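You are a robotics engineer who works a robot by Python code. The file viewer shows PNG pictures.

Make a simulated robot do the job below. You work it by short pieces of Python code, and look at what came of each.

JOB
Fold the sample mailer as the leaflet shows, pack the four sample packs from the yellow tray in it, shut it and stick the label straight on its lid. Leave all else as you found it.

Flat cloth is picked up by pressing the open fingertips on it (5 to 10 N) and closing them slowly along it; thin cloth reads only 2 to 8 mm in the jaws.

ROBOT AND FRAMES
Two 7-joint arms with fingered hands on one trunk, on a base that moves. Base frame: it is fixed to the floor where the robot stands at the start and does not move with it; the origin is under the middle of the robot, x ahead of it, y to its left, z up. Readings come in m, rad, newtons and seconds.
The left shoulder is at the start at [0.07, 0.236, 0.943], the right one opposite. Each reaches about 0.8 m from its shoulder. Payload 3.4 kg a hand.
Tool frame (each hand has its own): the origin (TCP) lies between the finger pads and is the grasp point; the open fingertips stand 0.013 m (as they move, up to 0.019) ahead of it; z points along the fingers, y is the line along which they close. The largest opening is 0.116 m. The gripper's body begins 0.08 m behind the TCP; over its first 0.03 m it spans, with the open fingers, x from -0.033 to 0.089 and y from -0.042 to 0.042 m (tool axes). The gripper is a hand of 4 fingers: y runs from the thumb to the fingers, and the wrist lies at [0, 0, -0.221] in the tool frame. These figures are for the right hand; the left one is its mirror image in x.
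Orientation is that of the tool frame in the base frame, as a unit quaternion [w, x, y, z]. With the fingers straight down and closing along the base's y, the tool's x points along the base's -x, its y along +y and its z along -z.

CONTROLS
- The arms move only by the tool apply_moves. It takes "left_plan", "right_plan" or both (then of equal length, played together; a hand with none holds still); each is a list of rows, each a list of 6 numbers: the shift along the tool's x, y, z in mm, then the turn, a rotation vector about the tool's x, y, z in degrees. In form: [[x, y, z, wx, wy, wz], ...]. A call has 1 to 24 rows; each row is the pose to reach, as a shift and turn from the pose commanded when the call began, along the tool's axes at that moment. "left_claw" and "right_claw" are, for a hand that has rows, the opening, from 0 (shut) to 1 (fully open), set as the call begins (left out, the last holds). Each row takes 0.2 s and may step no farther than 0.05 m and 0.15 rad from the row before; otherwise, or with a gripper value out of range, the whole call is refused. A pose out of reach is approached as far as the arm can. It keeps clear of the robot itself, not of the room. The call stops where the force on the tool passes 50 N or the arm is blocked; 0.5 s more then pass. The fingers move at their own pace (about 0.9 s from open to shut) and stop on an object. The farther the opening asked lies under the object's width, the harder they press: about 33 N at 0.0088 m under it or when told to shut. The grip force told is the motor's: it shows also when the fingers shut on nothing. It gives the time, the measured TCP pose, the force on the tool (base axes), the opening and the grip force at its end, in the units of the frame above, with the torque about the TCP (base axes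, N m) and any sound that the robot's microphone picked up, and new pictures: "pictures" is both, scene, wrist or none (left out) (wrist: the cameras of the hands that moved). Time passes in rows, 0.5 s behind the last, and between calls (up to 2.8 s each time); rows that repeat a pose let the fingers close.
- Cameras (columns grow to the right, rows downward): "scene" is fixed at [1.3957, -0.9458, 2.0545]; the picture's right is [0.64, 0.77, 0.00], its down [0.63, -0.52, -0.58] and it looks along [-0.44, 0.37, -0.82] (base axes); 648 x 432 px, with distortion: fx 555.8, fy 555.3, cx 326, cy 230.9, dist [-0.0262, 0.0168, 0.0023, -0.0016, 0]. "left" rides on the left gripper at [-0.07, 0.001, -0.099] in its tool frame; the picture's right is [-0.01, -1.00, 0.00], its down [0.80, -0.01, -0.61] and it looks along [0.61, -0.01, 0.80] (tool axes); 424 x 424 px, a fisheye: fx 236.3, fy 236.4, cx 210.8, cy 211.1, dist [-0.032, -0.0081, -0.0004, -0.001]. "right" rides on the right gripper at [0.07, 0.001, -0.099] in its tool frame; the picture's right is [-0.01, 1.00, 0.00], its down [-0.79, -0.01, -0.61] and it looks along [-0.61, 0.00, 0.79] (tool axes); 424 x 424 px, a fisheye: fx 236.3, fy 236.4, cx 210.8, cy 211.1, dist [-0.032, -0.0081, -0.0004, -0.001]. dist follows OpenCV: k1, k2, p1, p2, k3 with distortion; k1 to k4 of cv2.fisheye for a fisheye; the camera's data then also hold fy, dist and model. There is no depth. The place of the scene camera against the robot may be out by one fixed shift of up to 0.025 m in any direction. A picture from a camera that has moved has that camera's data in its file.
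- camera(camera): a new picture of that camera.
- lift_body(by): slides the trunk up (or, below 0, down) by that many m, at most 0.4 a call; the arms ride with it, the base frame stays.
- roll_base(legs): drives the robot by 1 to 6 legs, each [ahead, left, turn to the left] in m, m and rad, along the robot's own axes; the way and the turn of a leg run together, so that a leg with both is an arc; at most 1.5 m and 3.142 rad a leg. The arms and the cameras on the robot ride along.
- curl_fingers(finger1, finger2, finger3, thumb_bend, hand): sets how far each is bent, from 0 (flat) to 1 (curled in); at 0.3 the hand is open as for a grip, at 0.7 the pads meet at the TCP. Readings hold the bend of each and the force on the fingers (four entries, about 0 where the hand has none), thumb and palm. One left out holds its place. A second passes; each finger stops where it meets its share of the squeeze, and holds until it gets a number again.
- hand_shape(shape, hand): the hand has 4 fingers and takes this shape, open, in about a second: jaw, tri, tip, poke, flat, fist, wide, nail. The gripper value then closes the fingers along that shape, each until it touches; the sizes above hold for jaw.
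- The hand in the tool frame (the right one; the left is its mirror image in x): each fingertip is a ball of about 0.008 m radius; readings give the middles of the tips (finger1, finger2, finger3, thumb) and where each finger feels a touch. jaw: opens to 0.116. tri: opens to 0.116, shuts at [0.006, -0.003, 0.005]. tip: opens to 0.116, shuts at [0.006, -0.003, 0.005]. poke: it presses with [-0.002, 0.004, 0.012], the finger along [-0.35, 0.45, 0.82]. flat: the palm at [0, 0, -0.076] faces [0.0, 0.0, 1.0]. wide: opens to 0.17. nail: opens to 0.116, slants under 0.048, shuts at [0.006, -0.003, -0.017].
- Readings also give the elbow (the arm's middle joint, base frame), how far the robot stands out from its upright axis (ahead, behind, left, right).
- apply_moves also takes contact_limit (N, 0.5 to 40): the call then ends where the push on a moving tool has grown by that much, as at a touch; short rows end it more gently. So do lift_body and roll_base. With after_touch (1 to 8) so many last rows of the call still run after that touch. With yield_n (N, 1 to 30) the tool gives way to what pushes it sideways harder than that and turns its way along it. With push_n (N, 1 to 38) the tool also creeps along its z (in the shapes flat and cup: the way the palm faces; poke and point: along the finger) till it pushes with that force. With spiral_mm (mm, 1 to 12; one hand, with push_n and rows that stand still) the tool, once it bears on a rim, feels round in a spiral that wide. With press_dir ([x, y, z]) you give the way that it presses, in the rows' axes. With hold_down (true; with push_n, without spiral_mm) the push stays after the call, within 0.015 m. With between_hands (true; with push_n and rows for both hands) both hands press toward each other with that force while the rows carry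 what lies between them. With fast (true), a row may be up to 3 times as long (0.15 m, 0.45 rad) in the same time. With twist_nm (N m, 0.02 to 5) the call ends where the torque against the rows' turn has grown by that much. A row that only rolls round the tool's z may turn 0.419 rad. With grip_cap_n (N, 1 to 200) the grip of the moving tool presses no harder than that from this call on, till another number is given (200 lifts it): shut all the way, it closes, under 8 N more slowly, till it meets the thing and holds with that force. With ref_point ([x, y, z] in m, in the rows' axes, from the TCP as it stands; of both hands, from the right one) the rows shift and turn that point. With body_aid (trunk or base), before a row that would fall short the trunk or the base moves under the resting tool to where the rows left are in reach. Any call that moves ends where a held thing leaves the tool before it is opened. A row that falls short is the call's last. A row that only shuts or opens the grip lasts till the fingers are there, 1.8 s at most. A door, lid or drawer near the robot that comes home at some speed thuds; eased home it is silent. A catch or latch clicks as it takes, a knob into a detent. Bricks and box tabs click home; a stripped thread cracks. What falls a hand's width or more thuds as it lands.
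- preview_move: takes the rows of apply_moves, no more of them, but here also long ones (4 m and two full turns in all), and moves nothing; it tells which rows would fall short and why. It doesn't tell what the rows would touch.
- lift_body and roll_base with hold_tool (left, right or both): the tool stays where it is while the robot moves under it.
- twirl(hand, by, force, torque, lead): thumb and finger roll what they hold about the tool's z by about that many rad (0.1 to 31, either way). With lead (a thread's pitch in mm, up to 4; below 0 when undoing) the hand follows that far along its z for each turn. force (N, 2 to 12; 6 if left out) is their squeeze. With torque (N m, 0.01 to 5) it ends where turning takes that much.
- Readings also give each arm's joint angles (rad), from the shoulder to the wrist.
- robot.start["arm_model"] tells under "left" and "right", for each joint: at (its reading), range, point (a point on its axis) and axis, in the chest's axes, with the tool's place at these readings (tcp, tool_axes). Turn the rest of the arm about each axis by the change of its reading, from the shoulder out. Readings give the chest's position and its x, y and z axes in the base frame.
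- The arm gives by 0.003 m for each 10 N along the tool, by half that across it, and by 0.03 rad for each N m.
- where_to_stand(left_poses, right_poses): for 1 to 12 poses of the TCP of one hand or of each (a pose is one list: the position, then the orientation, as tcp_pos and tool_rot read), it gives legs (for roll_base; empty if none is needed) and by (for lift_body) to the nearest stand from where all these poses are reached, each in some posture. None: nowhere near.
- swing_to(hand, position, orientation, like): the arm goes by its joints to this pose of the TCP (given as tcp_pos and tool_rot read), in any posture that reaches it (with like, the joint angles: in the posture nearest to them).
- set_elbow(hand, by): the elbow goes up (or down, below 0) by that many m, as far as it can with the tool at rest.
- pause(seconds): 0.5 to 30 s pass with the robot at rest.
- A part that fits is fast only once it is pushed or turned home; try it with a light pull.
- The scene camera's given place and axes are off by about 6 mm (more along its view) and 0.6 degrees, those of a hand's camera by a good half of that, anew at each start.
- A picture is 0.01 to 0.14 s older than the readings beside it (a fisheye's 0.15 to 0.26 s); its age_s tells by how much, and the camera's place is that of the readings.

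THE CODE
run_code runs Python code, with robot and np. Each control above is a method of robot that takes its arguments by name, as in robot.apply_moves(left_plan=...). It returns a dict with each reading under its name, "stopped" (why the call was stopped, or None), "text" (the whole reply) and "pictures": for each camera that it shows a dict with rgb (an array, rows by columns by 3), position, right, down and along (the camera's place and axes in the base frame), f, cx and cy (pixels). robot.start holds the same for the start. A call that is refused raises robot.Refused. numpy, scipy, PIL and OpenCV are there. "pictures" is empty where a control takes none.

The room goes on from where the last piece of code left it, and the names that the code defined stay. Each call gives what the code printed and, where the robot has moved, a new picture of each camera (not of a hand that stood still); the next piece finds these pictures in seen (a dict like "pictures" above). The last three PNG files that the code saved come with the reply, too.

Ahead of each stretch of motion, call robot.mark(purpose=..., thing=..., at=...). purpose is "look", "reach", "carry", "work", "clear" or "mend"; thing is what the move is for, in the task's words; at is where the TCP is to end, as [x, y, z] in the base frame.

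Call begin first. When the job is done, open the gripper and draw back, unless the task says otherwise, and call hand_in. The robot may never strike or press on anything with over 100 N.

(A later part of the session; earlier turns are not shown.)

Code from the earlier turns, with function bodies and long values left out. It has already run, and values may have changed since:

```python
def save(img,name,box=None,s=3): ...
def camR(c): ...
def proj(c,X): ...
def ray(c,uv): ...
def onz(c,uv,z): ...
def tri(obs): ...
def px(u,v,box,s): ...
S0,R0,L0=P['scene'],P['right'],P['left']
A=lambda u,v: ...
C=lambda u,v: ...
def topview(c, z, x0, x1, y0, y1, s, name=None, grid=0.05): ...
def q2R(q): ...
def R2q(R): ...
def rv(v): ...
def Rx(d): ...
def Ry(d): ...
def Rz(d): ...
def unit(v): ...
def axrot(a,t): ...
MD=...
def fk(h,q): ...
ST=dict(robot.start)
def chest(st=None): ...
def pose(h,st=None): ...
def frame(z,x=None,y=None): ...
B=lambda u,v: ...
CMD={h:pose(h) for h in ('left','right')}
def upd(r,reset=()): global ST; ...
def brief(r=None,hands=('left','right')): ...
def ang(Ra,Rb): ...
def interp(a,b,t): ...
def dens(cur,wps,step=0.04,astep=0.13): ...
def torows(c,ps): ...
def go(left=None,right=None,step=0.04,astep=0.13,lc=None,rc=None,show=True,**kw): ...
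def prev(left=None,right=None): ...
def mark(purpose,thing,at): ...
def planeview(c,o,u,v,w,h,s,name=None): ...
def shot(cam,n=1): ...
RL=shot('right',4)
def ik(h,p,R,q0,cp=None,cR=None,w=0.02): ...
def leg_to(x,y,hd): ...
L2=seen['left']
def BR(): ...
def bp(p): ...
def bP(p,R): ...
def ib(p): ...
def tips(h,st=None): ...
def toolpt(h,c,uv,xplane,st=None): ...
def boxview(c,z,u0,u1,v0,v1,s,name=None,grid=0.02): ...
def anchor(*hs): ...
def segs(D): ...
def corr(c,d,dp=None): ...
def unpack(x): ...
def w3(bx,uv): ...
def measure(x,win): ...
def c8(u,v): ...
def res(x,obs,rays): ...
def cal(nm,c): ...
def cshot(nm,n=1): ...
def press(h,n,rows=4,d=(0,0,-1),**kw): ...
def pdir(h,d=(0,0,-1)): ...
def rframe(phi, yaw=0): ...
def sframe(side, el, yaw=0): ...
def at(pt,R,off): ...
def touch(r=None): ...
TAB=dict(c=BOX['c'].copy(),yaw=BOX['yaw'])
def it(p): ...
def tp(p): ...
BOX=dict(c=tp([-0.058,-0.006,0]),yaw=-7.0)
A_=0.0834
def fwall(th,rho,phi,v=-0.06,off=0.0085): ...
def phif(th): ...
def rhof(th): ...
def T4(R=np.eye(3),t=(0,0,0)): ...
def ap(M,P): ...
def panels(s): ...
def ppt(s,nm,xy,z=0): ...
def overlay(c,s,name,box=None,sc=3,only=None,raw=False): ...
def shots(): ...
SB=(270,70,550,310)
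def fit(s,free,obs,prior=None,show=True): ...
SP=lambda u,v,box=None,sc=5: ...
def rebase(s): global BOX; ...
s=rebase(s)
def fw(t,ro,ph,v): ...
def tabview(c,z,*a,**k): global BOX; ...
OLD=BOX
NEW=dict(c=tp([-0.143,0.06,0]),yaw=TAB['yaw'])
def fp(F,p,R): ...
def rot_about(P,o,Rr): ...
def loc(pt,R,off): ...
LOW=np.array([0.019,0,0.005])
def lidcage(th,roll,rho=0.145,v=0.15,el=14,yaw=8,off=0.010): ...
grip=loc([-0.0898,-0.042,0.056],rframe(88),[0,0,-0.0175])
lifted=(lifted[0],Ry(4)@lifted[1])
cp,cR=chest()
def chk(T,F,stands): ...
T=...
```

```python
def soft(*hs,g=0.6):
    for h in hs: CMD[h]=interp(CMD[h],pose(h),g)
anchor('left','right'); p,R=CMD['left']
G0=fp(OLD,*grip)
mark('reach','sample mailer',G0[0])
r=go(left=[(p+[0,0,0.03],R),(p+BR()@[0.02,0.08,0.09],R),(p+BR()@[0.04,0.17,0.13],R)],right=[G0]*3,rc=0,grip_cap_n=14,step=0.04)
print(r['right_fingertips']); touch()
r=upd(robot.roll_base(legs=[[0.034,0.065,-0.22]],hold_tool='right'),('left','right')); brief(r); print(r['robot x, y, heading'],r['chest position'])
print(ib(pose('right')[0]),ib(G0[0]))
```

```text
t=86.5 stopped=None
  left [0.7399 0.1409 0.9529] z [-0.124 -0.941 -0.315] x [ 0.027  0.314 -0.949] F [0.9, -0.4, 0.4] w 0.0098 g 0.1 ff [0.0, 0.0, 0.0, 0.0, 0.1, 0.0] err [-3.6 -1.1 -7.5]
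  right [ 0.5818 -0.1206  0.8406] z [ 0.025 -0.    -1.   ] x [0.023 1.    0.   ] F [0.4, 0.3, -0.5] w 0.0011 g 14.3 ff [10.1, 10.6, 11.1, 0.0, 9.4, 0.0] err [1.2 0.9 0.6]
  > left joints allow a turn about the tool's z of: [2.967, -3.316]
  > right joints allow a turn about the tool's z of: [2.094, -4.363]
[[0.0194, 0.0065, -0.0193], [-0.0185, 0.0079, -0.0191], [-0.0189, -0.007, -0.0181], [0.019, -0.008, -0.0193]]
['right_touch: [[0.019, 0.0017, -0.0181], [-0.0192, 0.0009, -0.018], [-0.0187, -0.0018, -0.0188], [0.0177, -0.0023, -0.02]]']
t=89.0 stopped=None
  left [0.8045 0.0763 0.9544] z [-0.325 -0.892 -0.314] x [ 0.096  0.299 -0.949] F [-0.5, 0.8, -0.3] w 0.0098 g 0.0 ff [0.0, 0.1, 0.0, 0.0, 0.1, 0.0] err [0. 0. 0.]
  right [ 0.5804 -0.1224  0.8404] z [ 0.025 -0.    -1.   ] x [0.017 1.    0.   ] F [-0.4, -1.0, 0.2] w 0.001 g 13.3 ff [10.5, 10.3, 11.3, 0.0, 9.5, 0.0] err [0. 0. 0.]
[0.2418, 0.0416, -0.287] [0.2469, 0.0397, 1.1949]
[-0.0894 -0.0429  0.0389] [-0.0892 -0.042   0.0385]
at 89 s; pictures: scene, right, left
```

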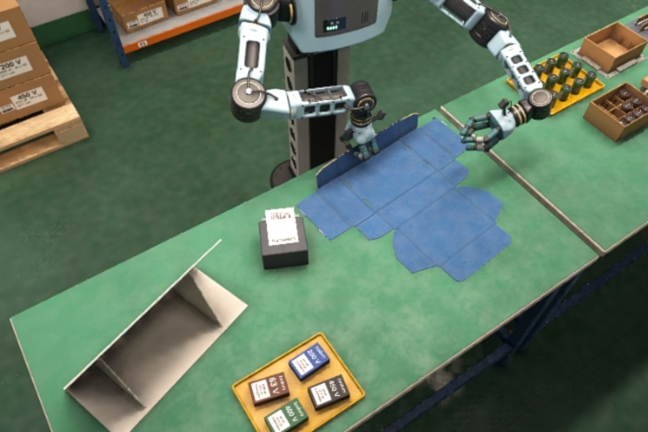

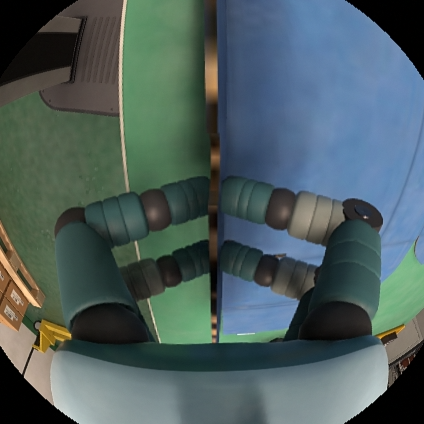

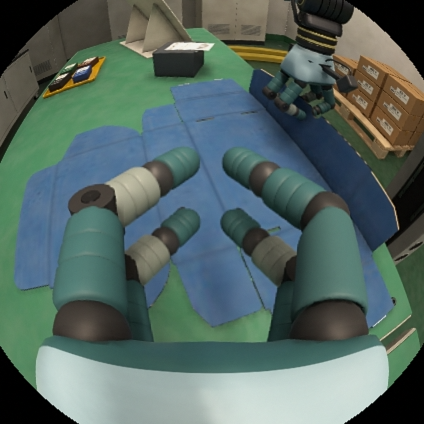

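```python
BOX=NEW
print(ib(CMD['left'][0]))
l1=rot_about(grip,[0.399,0,0],Ry(5)); l1=(l1[0],Ry(3)@l1[1])
Lw=[bP(*lidcage(30,-10,rho=0.16,v=0.23,yaw=14)),bP(*lidcage(11,-12,v=0.222,yaw=14))]
Rw=[fp(dict(c=OLD['c']*0.8+NEW['c']*0.2,yaw=OLD['yaw']*0.8+NEW['yaw']*0.2),*l1),bP(*lifted)]
prev(left=Lw,right=Rw)
mark('carry','sample mailer',Rw[1][0])
r=go(left=Lw,right=Rw,step=0.018,astep=0.07)
print([ib(t) for t in tips('left')])
V=shots()
s=dict(f=88,pitch=17,z=0.09,u=0.012,b=4,l=2)
overlay(V['scene'],s,'a.png',SB,5); overlay(V['left'],s,'b.png');
```

```text
[0.2087 0.0998 0.1529]
every row is in reach
left fingertips at the last pose, as now bent (base frame): [[0.858, 0.188, 0.854], [0.85, 0.198, 0.818], [0.824, 0.194, 0.823], [0.833, 0.184, 0.859]]
right fingertips at the last pose, as now bent (base frame): [[0.531, -0.02, 0.973], [0.528, -0.058, 0.973], [0.515, -0.057, 0.976], [0.518, -0.019, 0.977]]
t=93.3 stopped=None
  left [0.8399 0.1962 0.8396] z [ 0.083 -0.955 -0.286] x [-0.238  0.26  -0.936] F [0.7, 1.1, -0.3] w 0.0098 g 0.1 ff [0.1, 0.0, 0.1, 0.0, 0.1, 0.0] err [ 0.4  0.3 -1. ]
  right [ 0.5186 -0.0374  0.9562] z [-0.28   0.027 -0.96 ] x [ 0.101  0.995 -0.002] F [0.6, -0.5, -0.4] w 0.001 g 14.2 ff [10.9, 10.5, 11.3, 0.0, 10.1, 0.1] err [ 0.9  0.2 -0.8]
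  > left joints allow a turn about the tool's z of: [2.967, -3.142]
  > right joints allow a turn about the tool's z of: [1.571, -4.363]
[array([0.2498, 0.2166, 0.0524]), array([0.2411, 0.2259, 0.0162]), array([0.2155, 0.2191, 0.0214]), array([0.2264, 0.2102, 0.0584])]
at 93 s; pictures: scene, right, left, a.png, b.png
```

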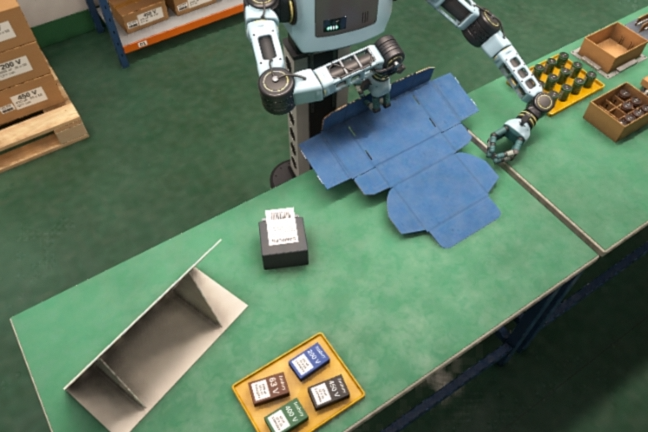

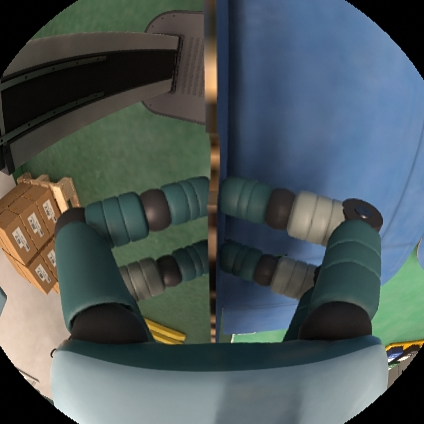

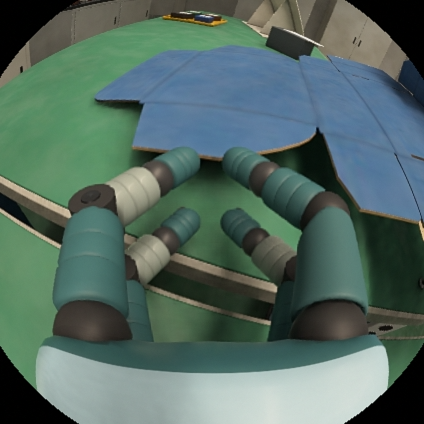

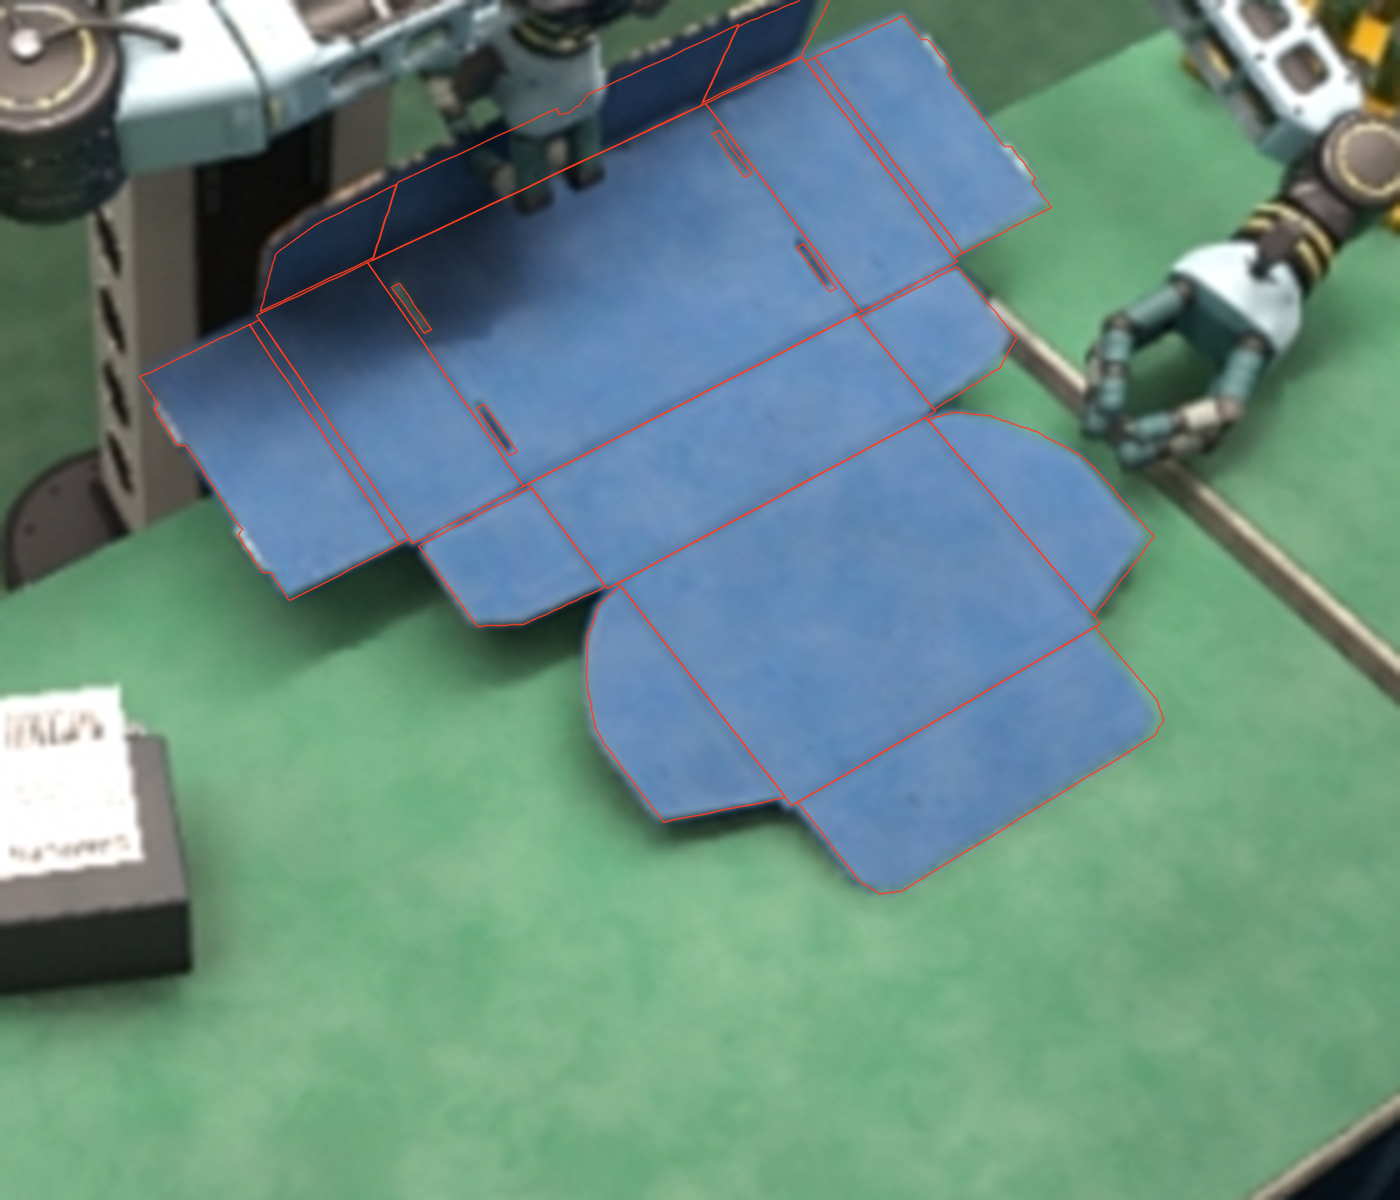

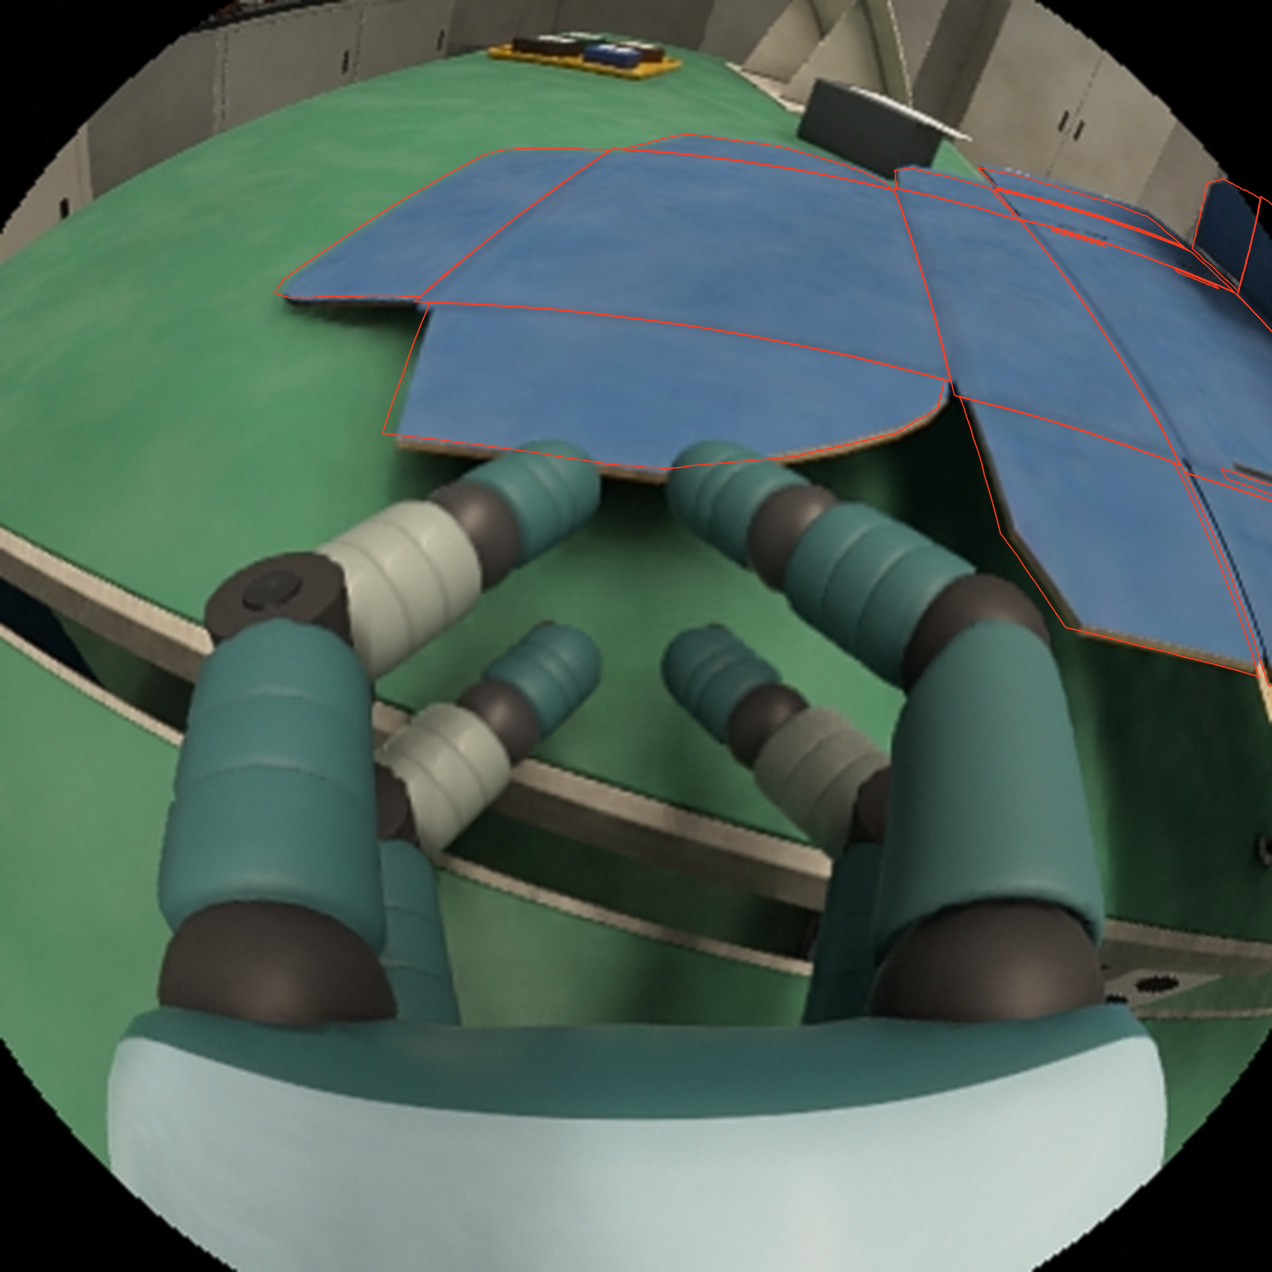

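```python
soft('left','right')
mark('reach','sample mailer',bP(*lidcage(11,-10,yaw=14))[0])
r=go(left=[bP(*lidcage(11,-10,yaw=14))],step=0.015); touch()
down=rot_about(grip,[-0.05,0,0],Ry(-4)); down=(down[0]+[0,0,0.001],down[1])
mark('carry','sample mailer',bP(*down)[0])
r=go(left=[bP(*lidcage(11,-3,yaw=14)),bP(*lidcage(11,4,yaw=14))],right=[bP(l1[0],l1[1]),bP(*down)],step=0.014,astep=0.07); touch()
V=shots()
s=dict(f=85,pitch=-4,z=0.005,b=0,l=0,dL=3)
overlay(V['scene'],s,'a.png',SB,5); overlay(V['left'],s,'b.png');
```

```text
t=94.8 stopped=None
  left [0.8324 0.124  0.8412] z [ 0.09  -0.955 -0.281] x [-0.205  0.258 -0.944] F [0.4, 0.3, -1.3] w 0.0102 g 0.1 ff [0.0, 0.5, 0.0, 0.0, 0.0, 0.0] err [ 0.7 -0.3  0.5]
  > left joints allow a turn about the tool's z of: [2.967, -3.142]
['left_touch: [-, [0.0094, 0.0327, -0.0252], -, -]', 'right_touch: [[0.0181, 0.0018, -0.0181], [-0.0188, 0.001, -0.0181], [-0.019, -0.002, -0.0196], [0.0188, -0.0023, -0.02]]']
t=97.3 stopped=None
  left [0.8286 0.126  0.8408] z [ 0.157 -0.962 -0.224] x [ 0.036  0.232 -0.972] F [-0.2, 0.2, 0.1] w 0.01 g 0.0 ff [0.0, 0.0, 0.7, 0.1, 0.1, 0.1] err [ 1.7  1.2 -0.1]
  right [ 0.4918 -0.0342  0.8383] z [ 0.106 -0.009 -0.994] x [0.099 0.995 0.001] F [0.9, -0.1, 0.2] w 0.0009 g 14.6 ff [11.6, 10.1, 12.4, 0.0, 8.9, 0.0] err [0.3 0.8 0.1]
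  > left joints allow a turn about the tool's z of: [2.793, -3.491]
  > right joints allow a turn about the tool's z of: [1.92, -5.061]
['left_touch: [-, -, [0.0099, -0.0273, -0.0155], -]', 'right_touch: [[0.0184, 0.0004, -0.0197], [-0.0186, 0.001, -0.0178], [-0.0186, -0.0023, -0.0187], [0.0183, -0.002, -0.0199]]']
at 97 s; pictures: scene, right, left, a.png, b.png
```

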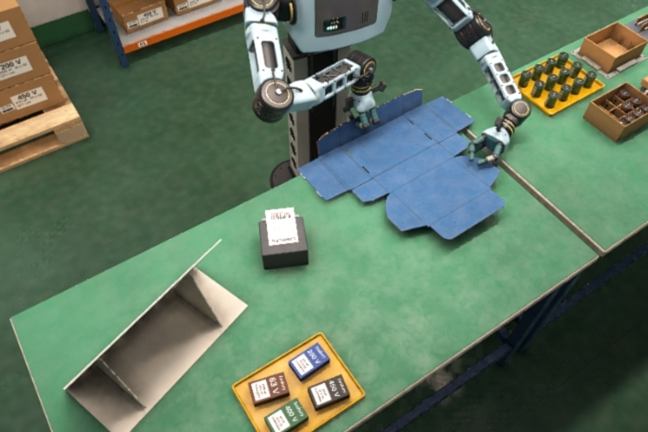

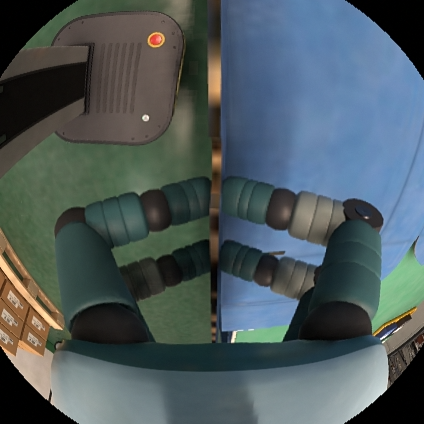

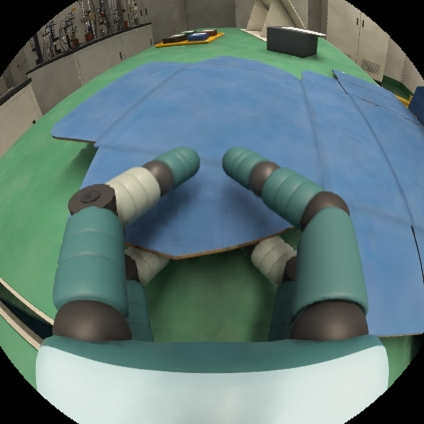

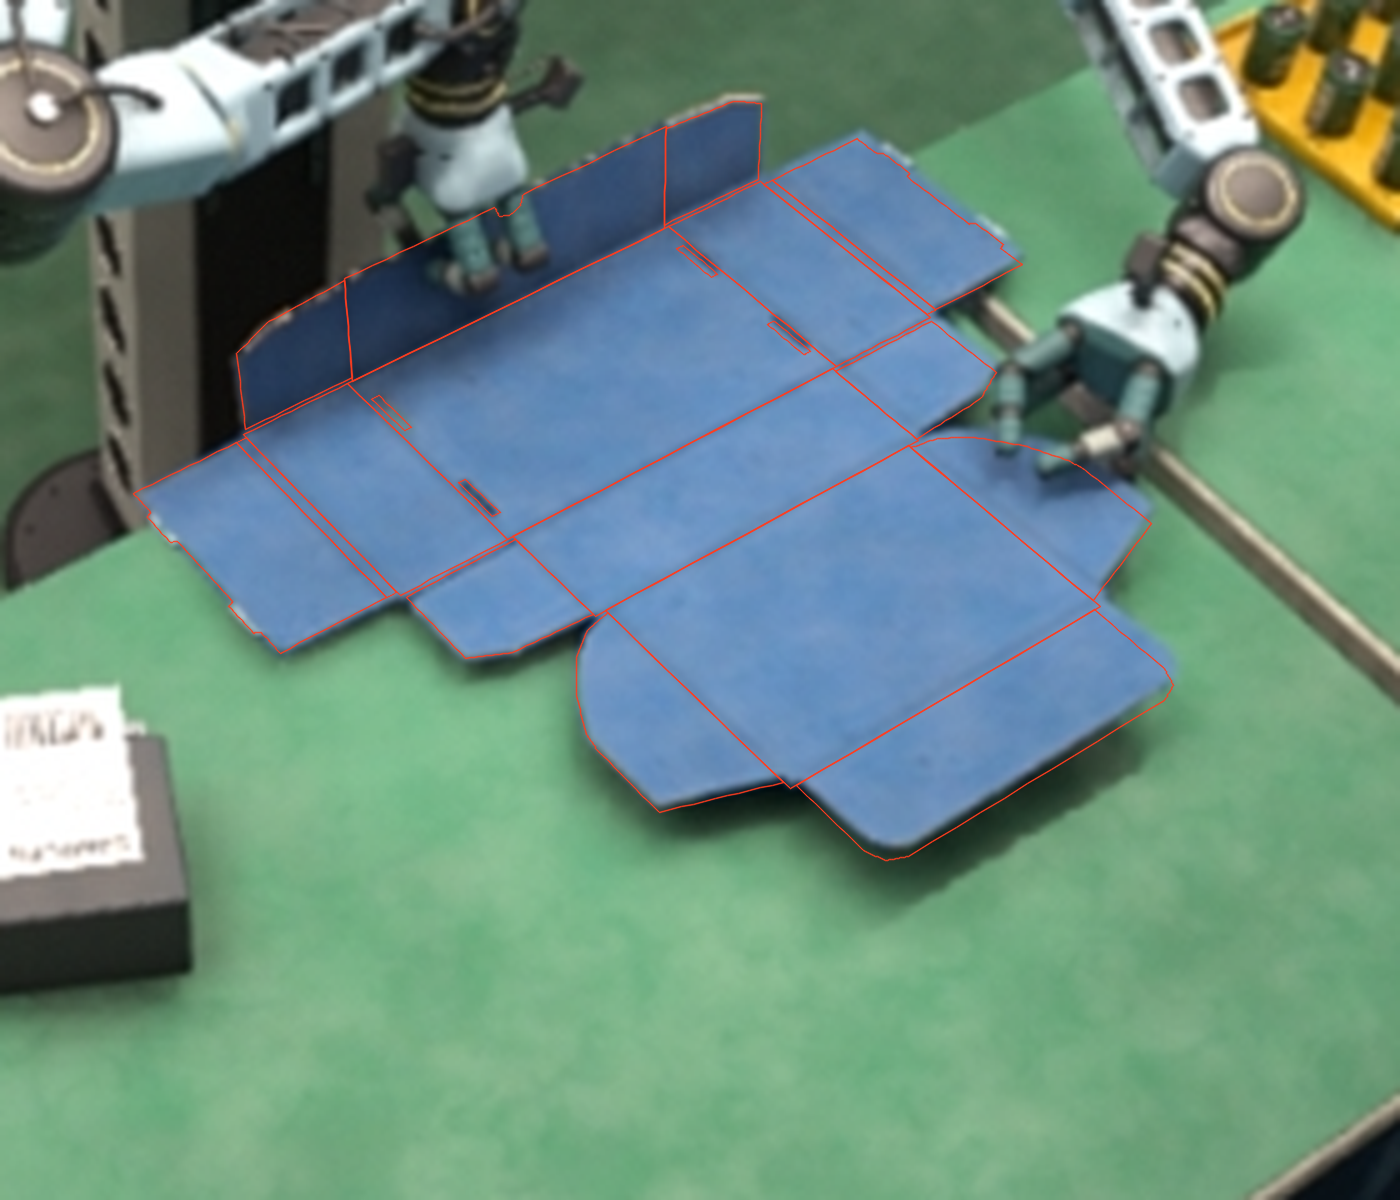

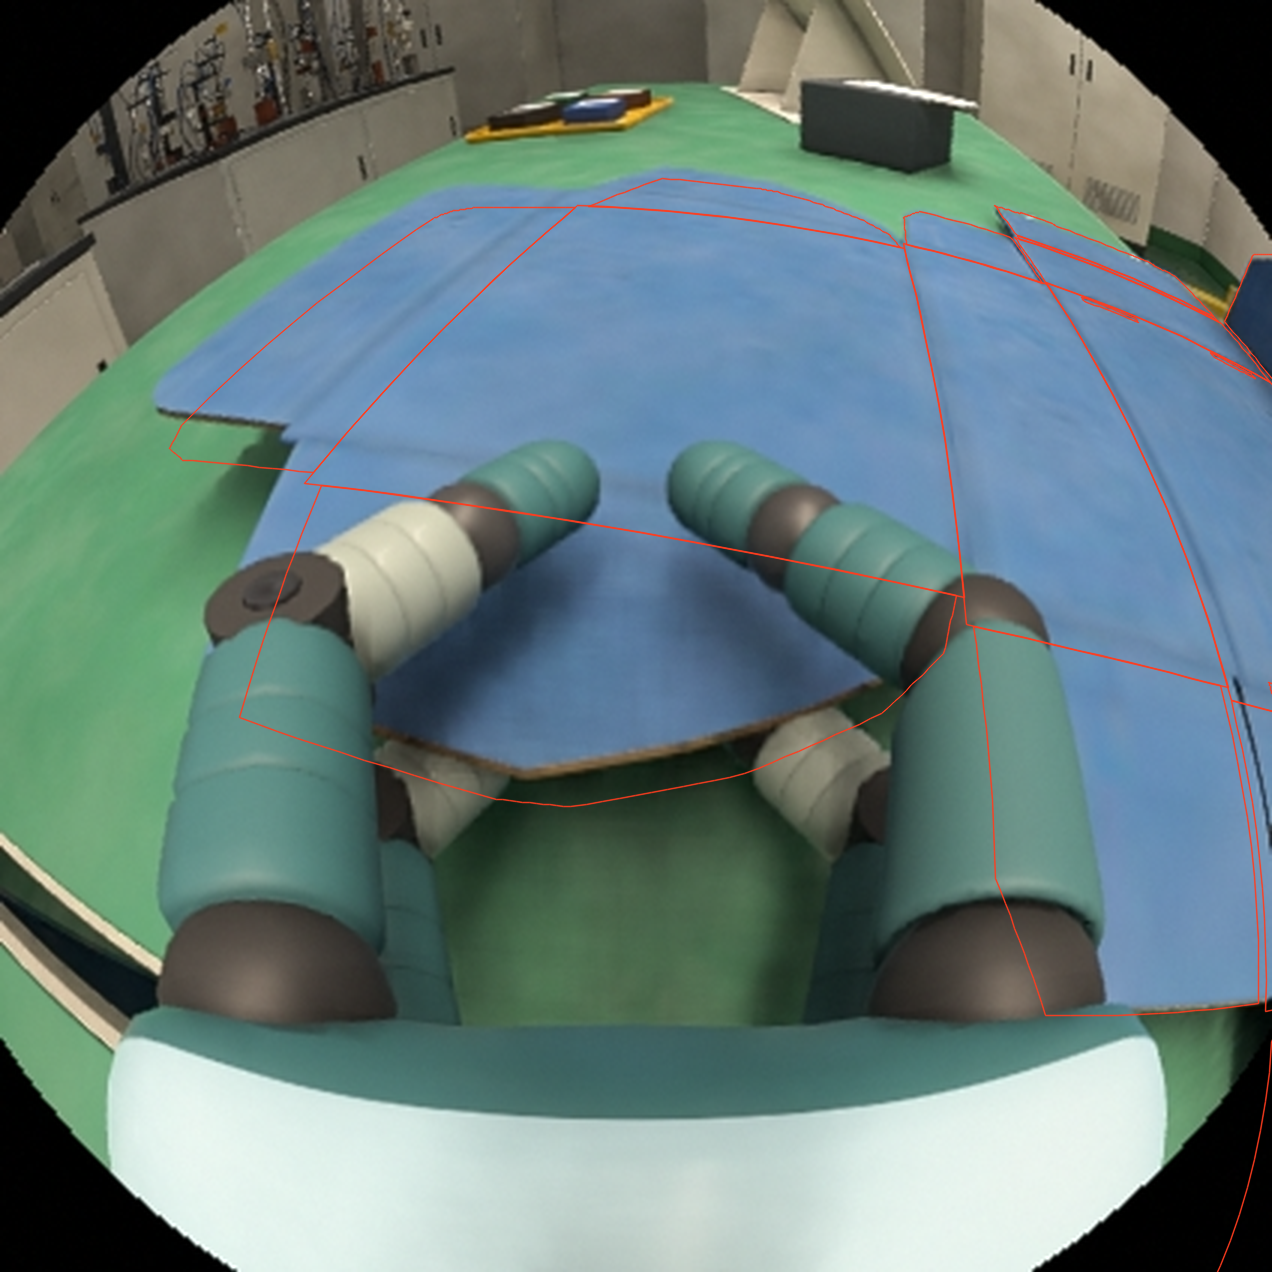

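```python
soft('left','right'); p,R=CMD['right']
TIP=[0,0,0.005]
mark('clear','sample mailer',p+[0,0,0.07])
r=upd(robot.hand_shape(shape='jaw',hand='right'))
mark('work','sample mailer',bP(*loc([0.008,0.03,0.011],rframe(89),TIP))[0])
r=go(right=[(p+[0,0,0.045],R),bP(*loc([-0.07,-0.03,0.10],rframe(87),TIP))],step=0.04,show=False)
r=go(right=[bP(*loc([-0.01,0.0,0.10],rframe(89),TIP)),bP(*loc([0.008,0.03,0.06],rframe(89),TIP)),bP(*loc([0.008,0.03,0.02],rframe(89),TIP))],rc=0.09,grip_cap_n=200,step=0.02,show=False)
r=go(right=[bP(*loc([0.008,0.03,0.0],rframe(89),TIP))],step=0.004,contact_limit=15,show=False)
r=press('right',24,rows=4,hold_down=True); brief(r,['left']); touch(); print([ib(t) for t in tips('right')])
V=shots(); s=dict(f=85,z=0.001,b=8,l=4,dL=10)
overlay(V['scene'],s,'a.png',SB,5); overlay(V['left'],s,'b.png'); overlay(V['right'],s,'c.png');
```

```text
t=105.0 stopped=None
  right [0.5984 0.0255 0.817 ] z [ 0.02   0.002 -1.   ] x [0.102 0.995 0.004] F [-0.5, -4.2, 24.5] w 0.0114 g 0.0 ff [2.7, 0.9, 9.4, 0.0, 11.2, 0.0] err [0. 0. 0.]
  > right joints allow a turn about the tool's z of: [2.094, -4.363]
t=105.0 stopped=None
  left [0.8268 0.1244 0.8409] z [ 0.159 -0.962 -0.223] x [ 0.038  0.232 -0.972] F [-1.1, -0.3, -3.2] w 0.0096 g 0.0 ff [0.1, 0.0, 2.3, 0.1, 0.0, 0.0] err [-1.1 -1.1  0. ]
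  > right joints allow a turn about the tool's z of: [2.094, -4.363]
['left_touch: [-, -, [0.0106, -0.0268, -0.0147], -]', 'right_touch: [[0.0182, 0.0135, 0.0132], [-0.0192, 0.0139, 0.0141], [-0.0193, -0.0134, 0.0129], [0.0193, -0.0133, 0.0126]]']
[array([0.0214, 0.0478, 0.0117]), array([0.0216, 0.01  , 0.0122]), array([-0.0044,  0.0103,  0.0109]), array([-0.0037,  0.0473,  0.011 ])]
at 105 s; pictures: scene, right, a.png, b.png, c.png
```

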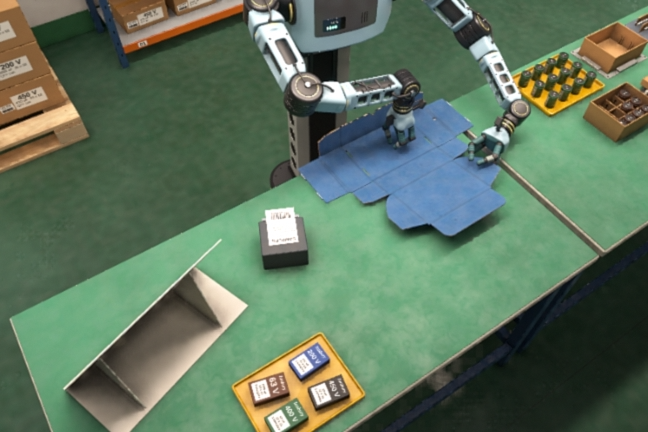

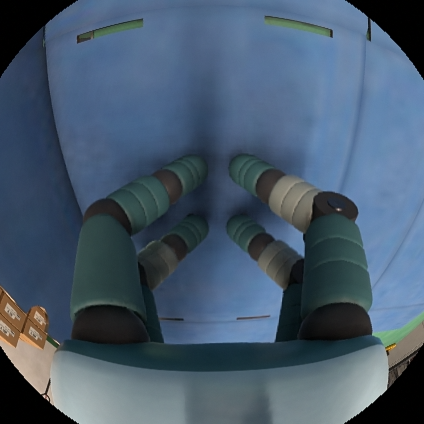

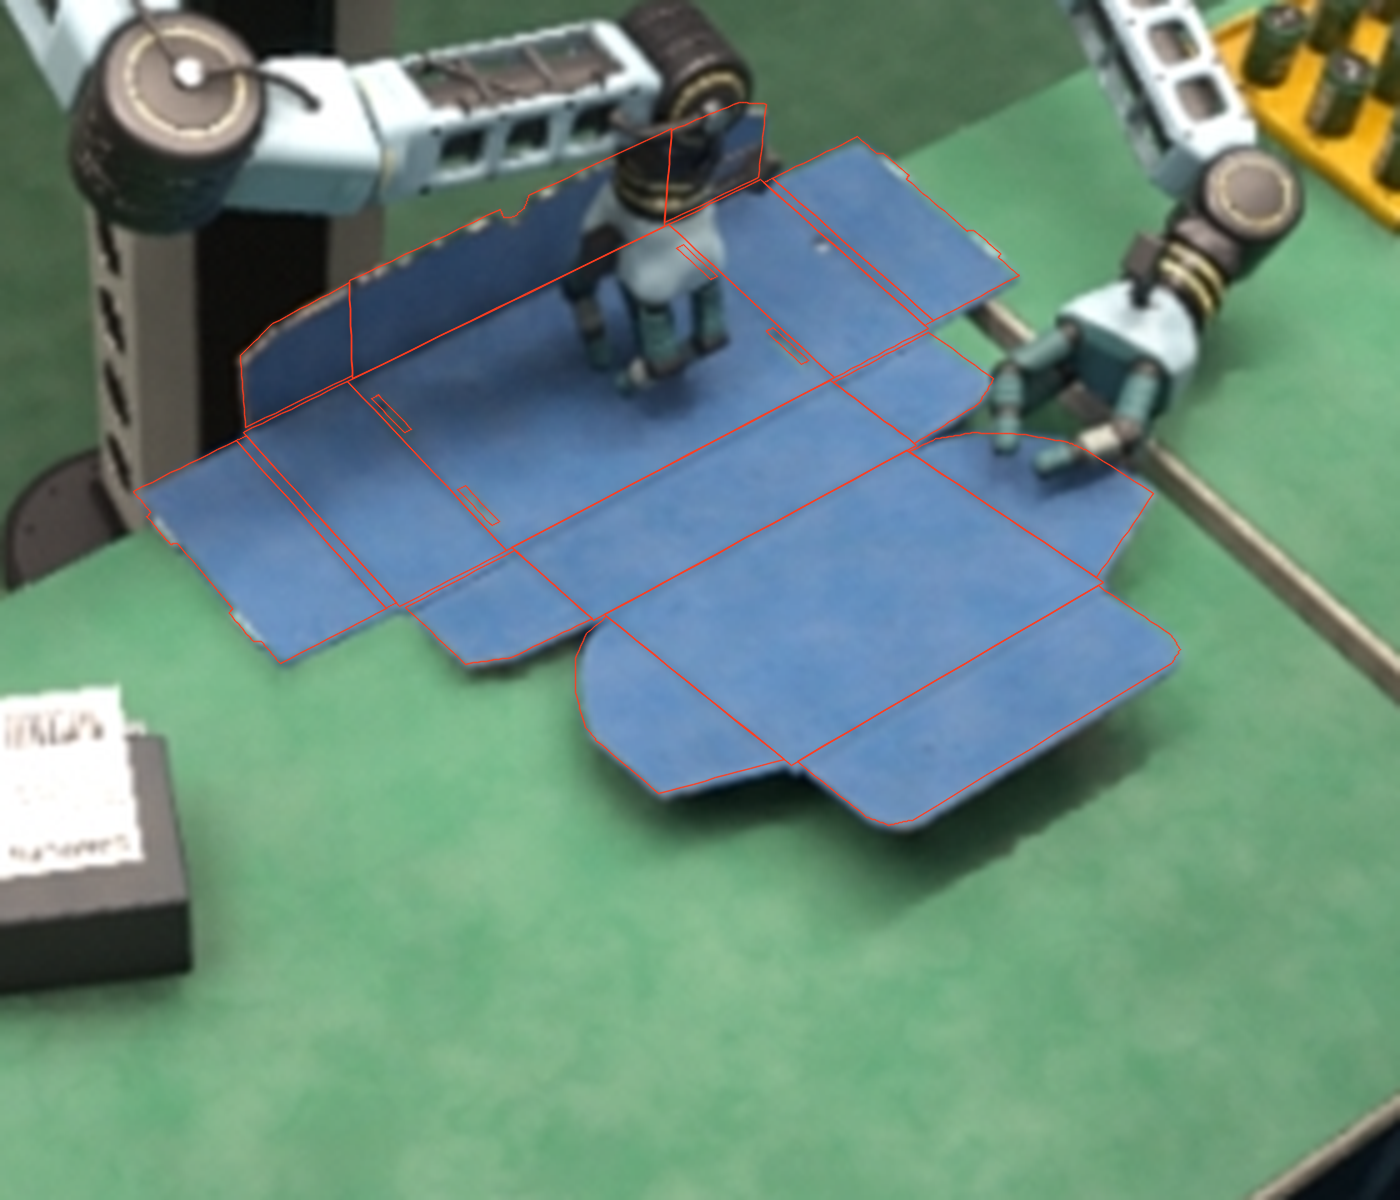

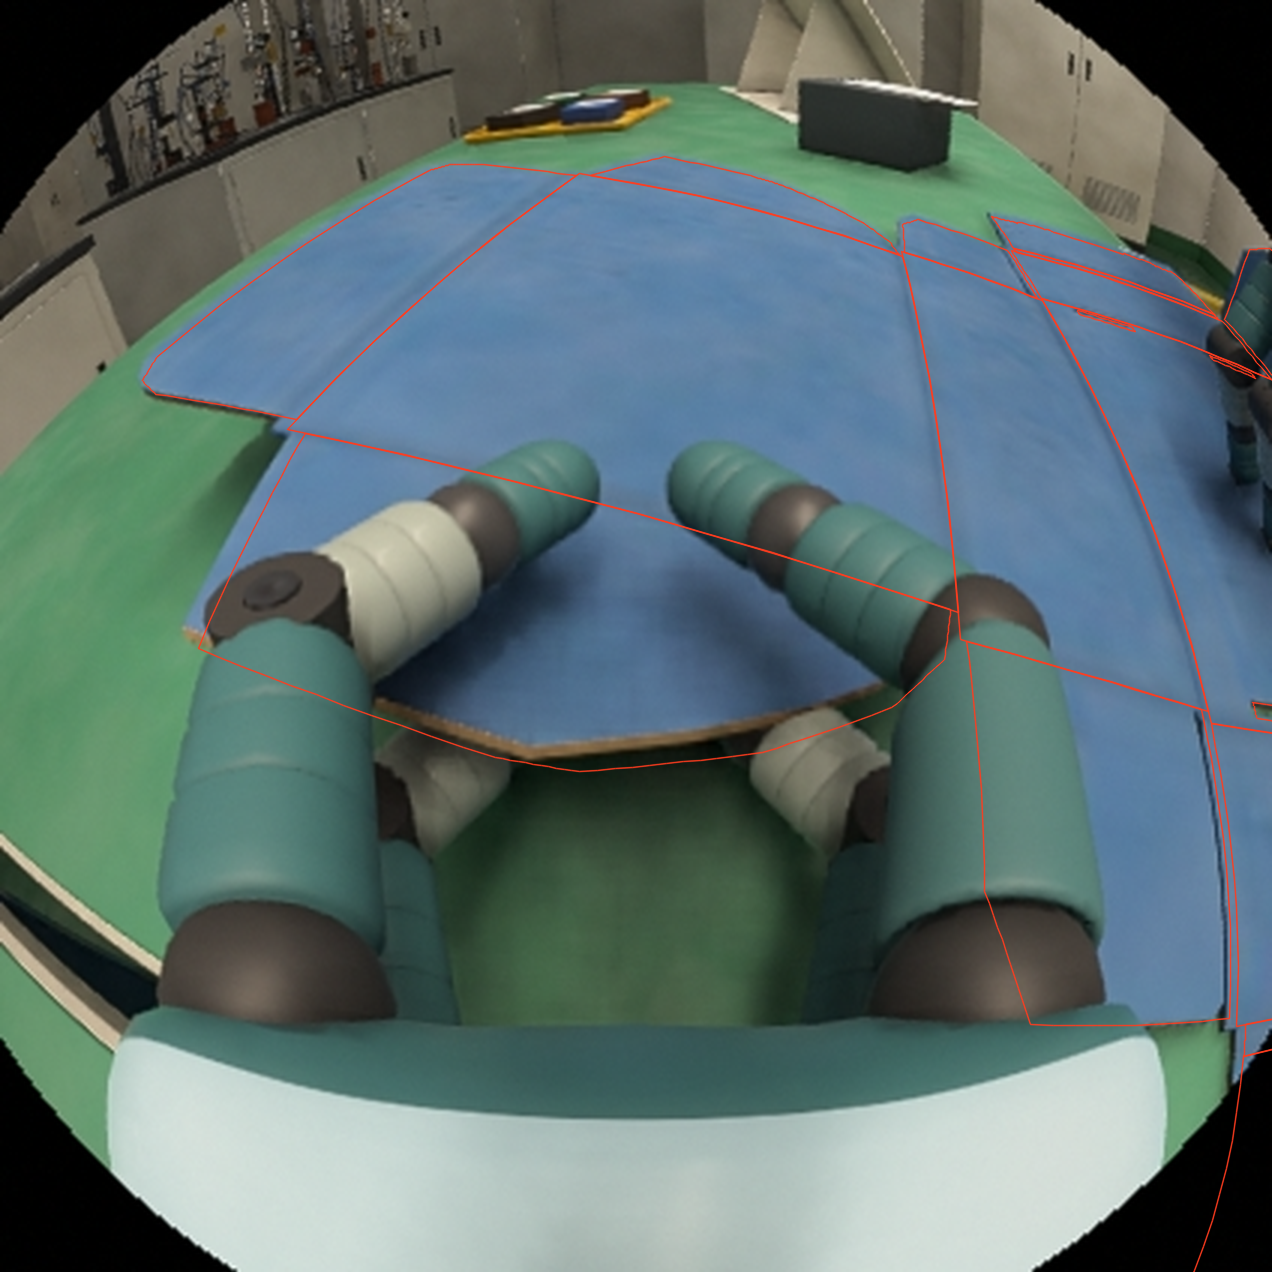

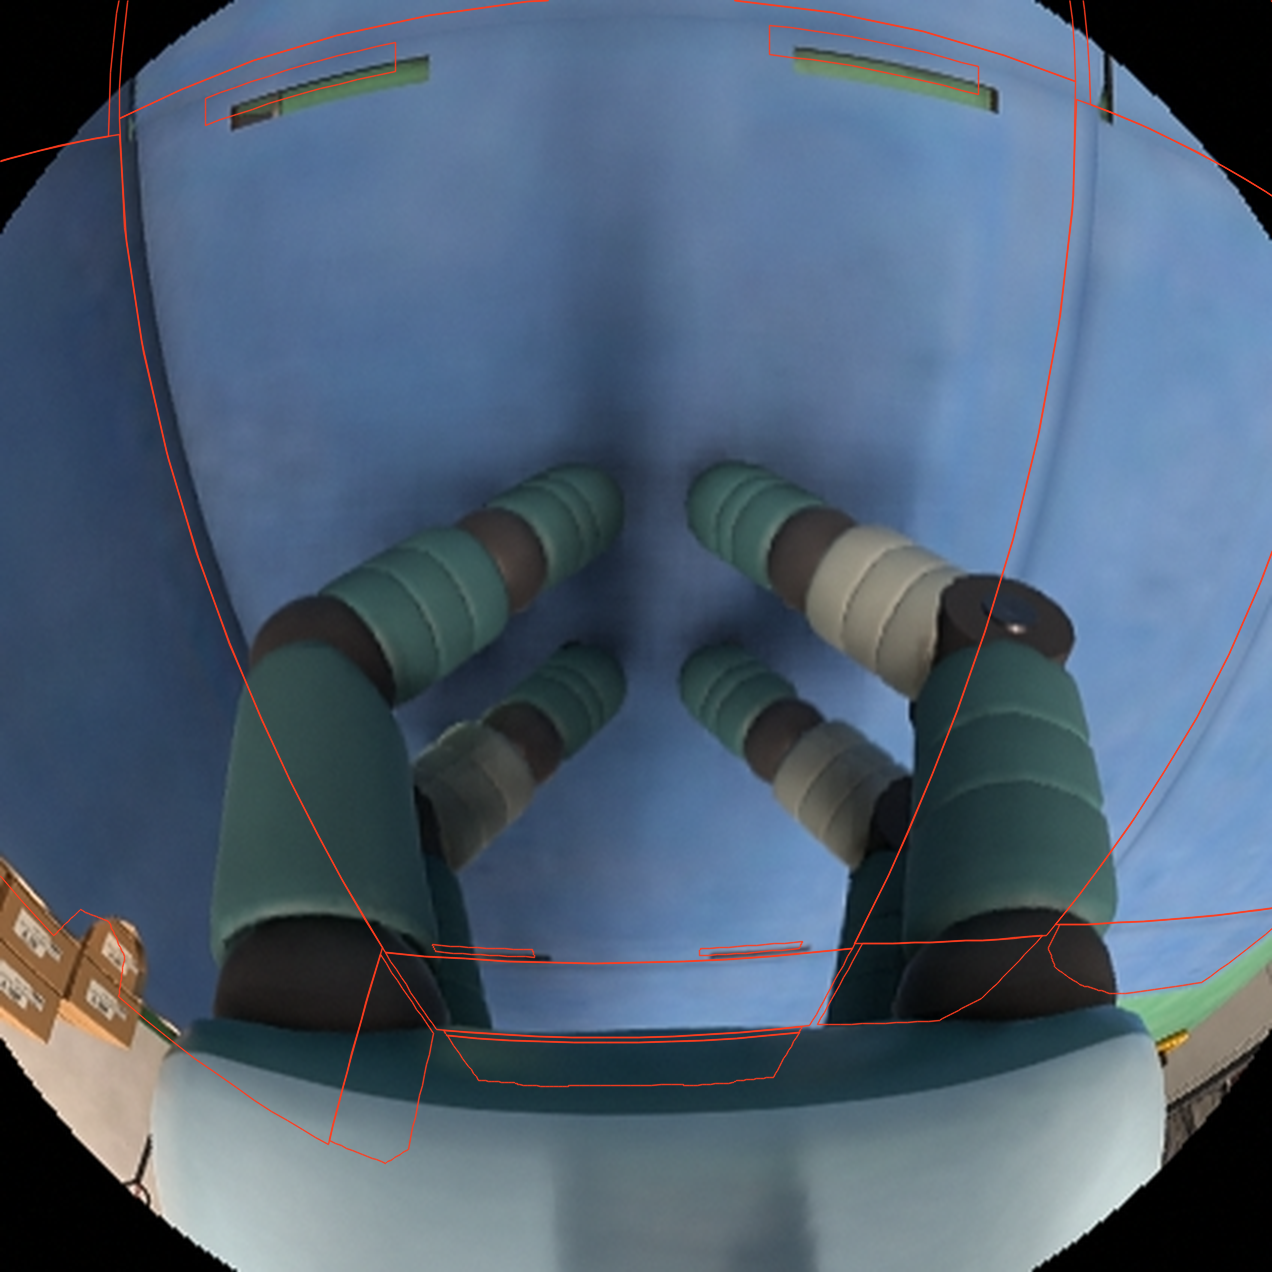

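```python
s.update(u=0.0045,v=-0.0025); s=rebase(s)
def lc_(t): return bP(*lidcage(t,np.interp(t,[11,45,90,140],[4,36,76,120]),rho=np.interp(t,[11,40],[0.141,0.145]),v=np.interp(t,[11,40],[0.152,0.146]),yaw=np.interp(t,[11,90,140],[14,8,5])))
mark('work','sample mailer',lc_(84)[0])
r=go(left=[lc_(t) for t in np.arange(15,46,5)],pictures='wrist'); brief(r,['right']); touch()
if not r['stopped'] and pose('right')[0][2]<0.8195:
    r=go(left=[lc_(t) for t in np.arange(50.5,85,5.5)]); brief(r,['right']); touch()
V=shots(); s.update(b=75,l=12,dL=15)
overlay(V['scene'],s,'a.png',(270,40,550,280),5); overlay(V['left'],s,'b.png'); overlay(V['right'],s,'c.png');
```

```text
t=107.2 stopped=None
  left [0.7848 0.1244 0.9158] z [ 0.205 -0.975 -0.084] x [ 0.557  0.187 -0.809] F [0.9, 2.2, -3.2] w 0.0104 g 0.1 ff [0.1, 0.1, 4.0, 0.1, 0.0, 0.0] err [-1.4  2.1  1. ]
  > left joints allow a turn about the tool's z of: [2.443, -4.014]
t=107.2 stopped=None
  right [0.5996 0.0254 0.8173] z [ 0.018  0.    -1.   ] x [0.1   0.995 0.002] F [1.4, -3.4, 23.2] w 0.0112 g 0.1 ff [0.1, 0.2, 7.3, 0.0, 15.3, 0.0] err [ 1.2 -0.1  0.3]
  > left joints allow a turn about the tool's z of: [2.443, -4.014]
['left_touch: [-, -, [0.0121, -0.0159, 0.007], -]', 'right_touch: [-, -, [-0.0182, -0.0139, 0.014], [0.019, -0.0136, 0.0136]]']
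t=109.2 stopped=None
  left [0.6965 0.1299 0.9532] z [ 0.185 -0.981  0.055] x [ 0.922  0.153 -0.357] F [3.2, 1.4, -3.0] w 0.0098 g 0.0 ff [1.8, 0.0, 4.9, 0.0, 0.1, 0.0] err [ 0.  -1.3  0.2]
  > left joints allow a turn about the tool's z of: [1.92, -4.712]
t=109.2 stopped=None
  right [0.5995 0.0255 0.8178] z [ 0.014  0.002 -1.   ] x [0.102 0.995 0.004] F [1.2, -4.2, 24.7] w 0.0101 g 0.1 ff [0.0, 0.0, 8.5, 0.0, 15.6, 0.0] err [1.1 0.  0.8]
  > left joints allow a turn about the tool's z of: [1.92, -4.712]
['left_touch: [[-0.0106, 0.0404, -0.0315], -, [0.0115, -0.0278, -0.0127], -]', 'right_touch: [-, -, [-0.0193, -0.0135, 0.0143], [0.017, -0.0147, 0.0141]]']
at 109 s; pictures: scene, left, a.png, b.png, c.png
```

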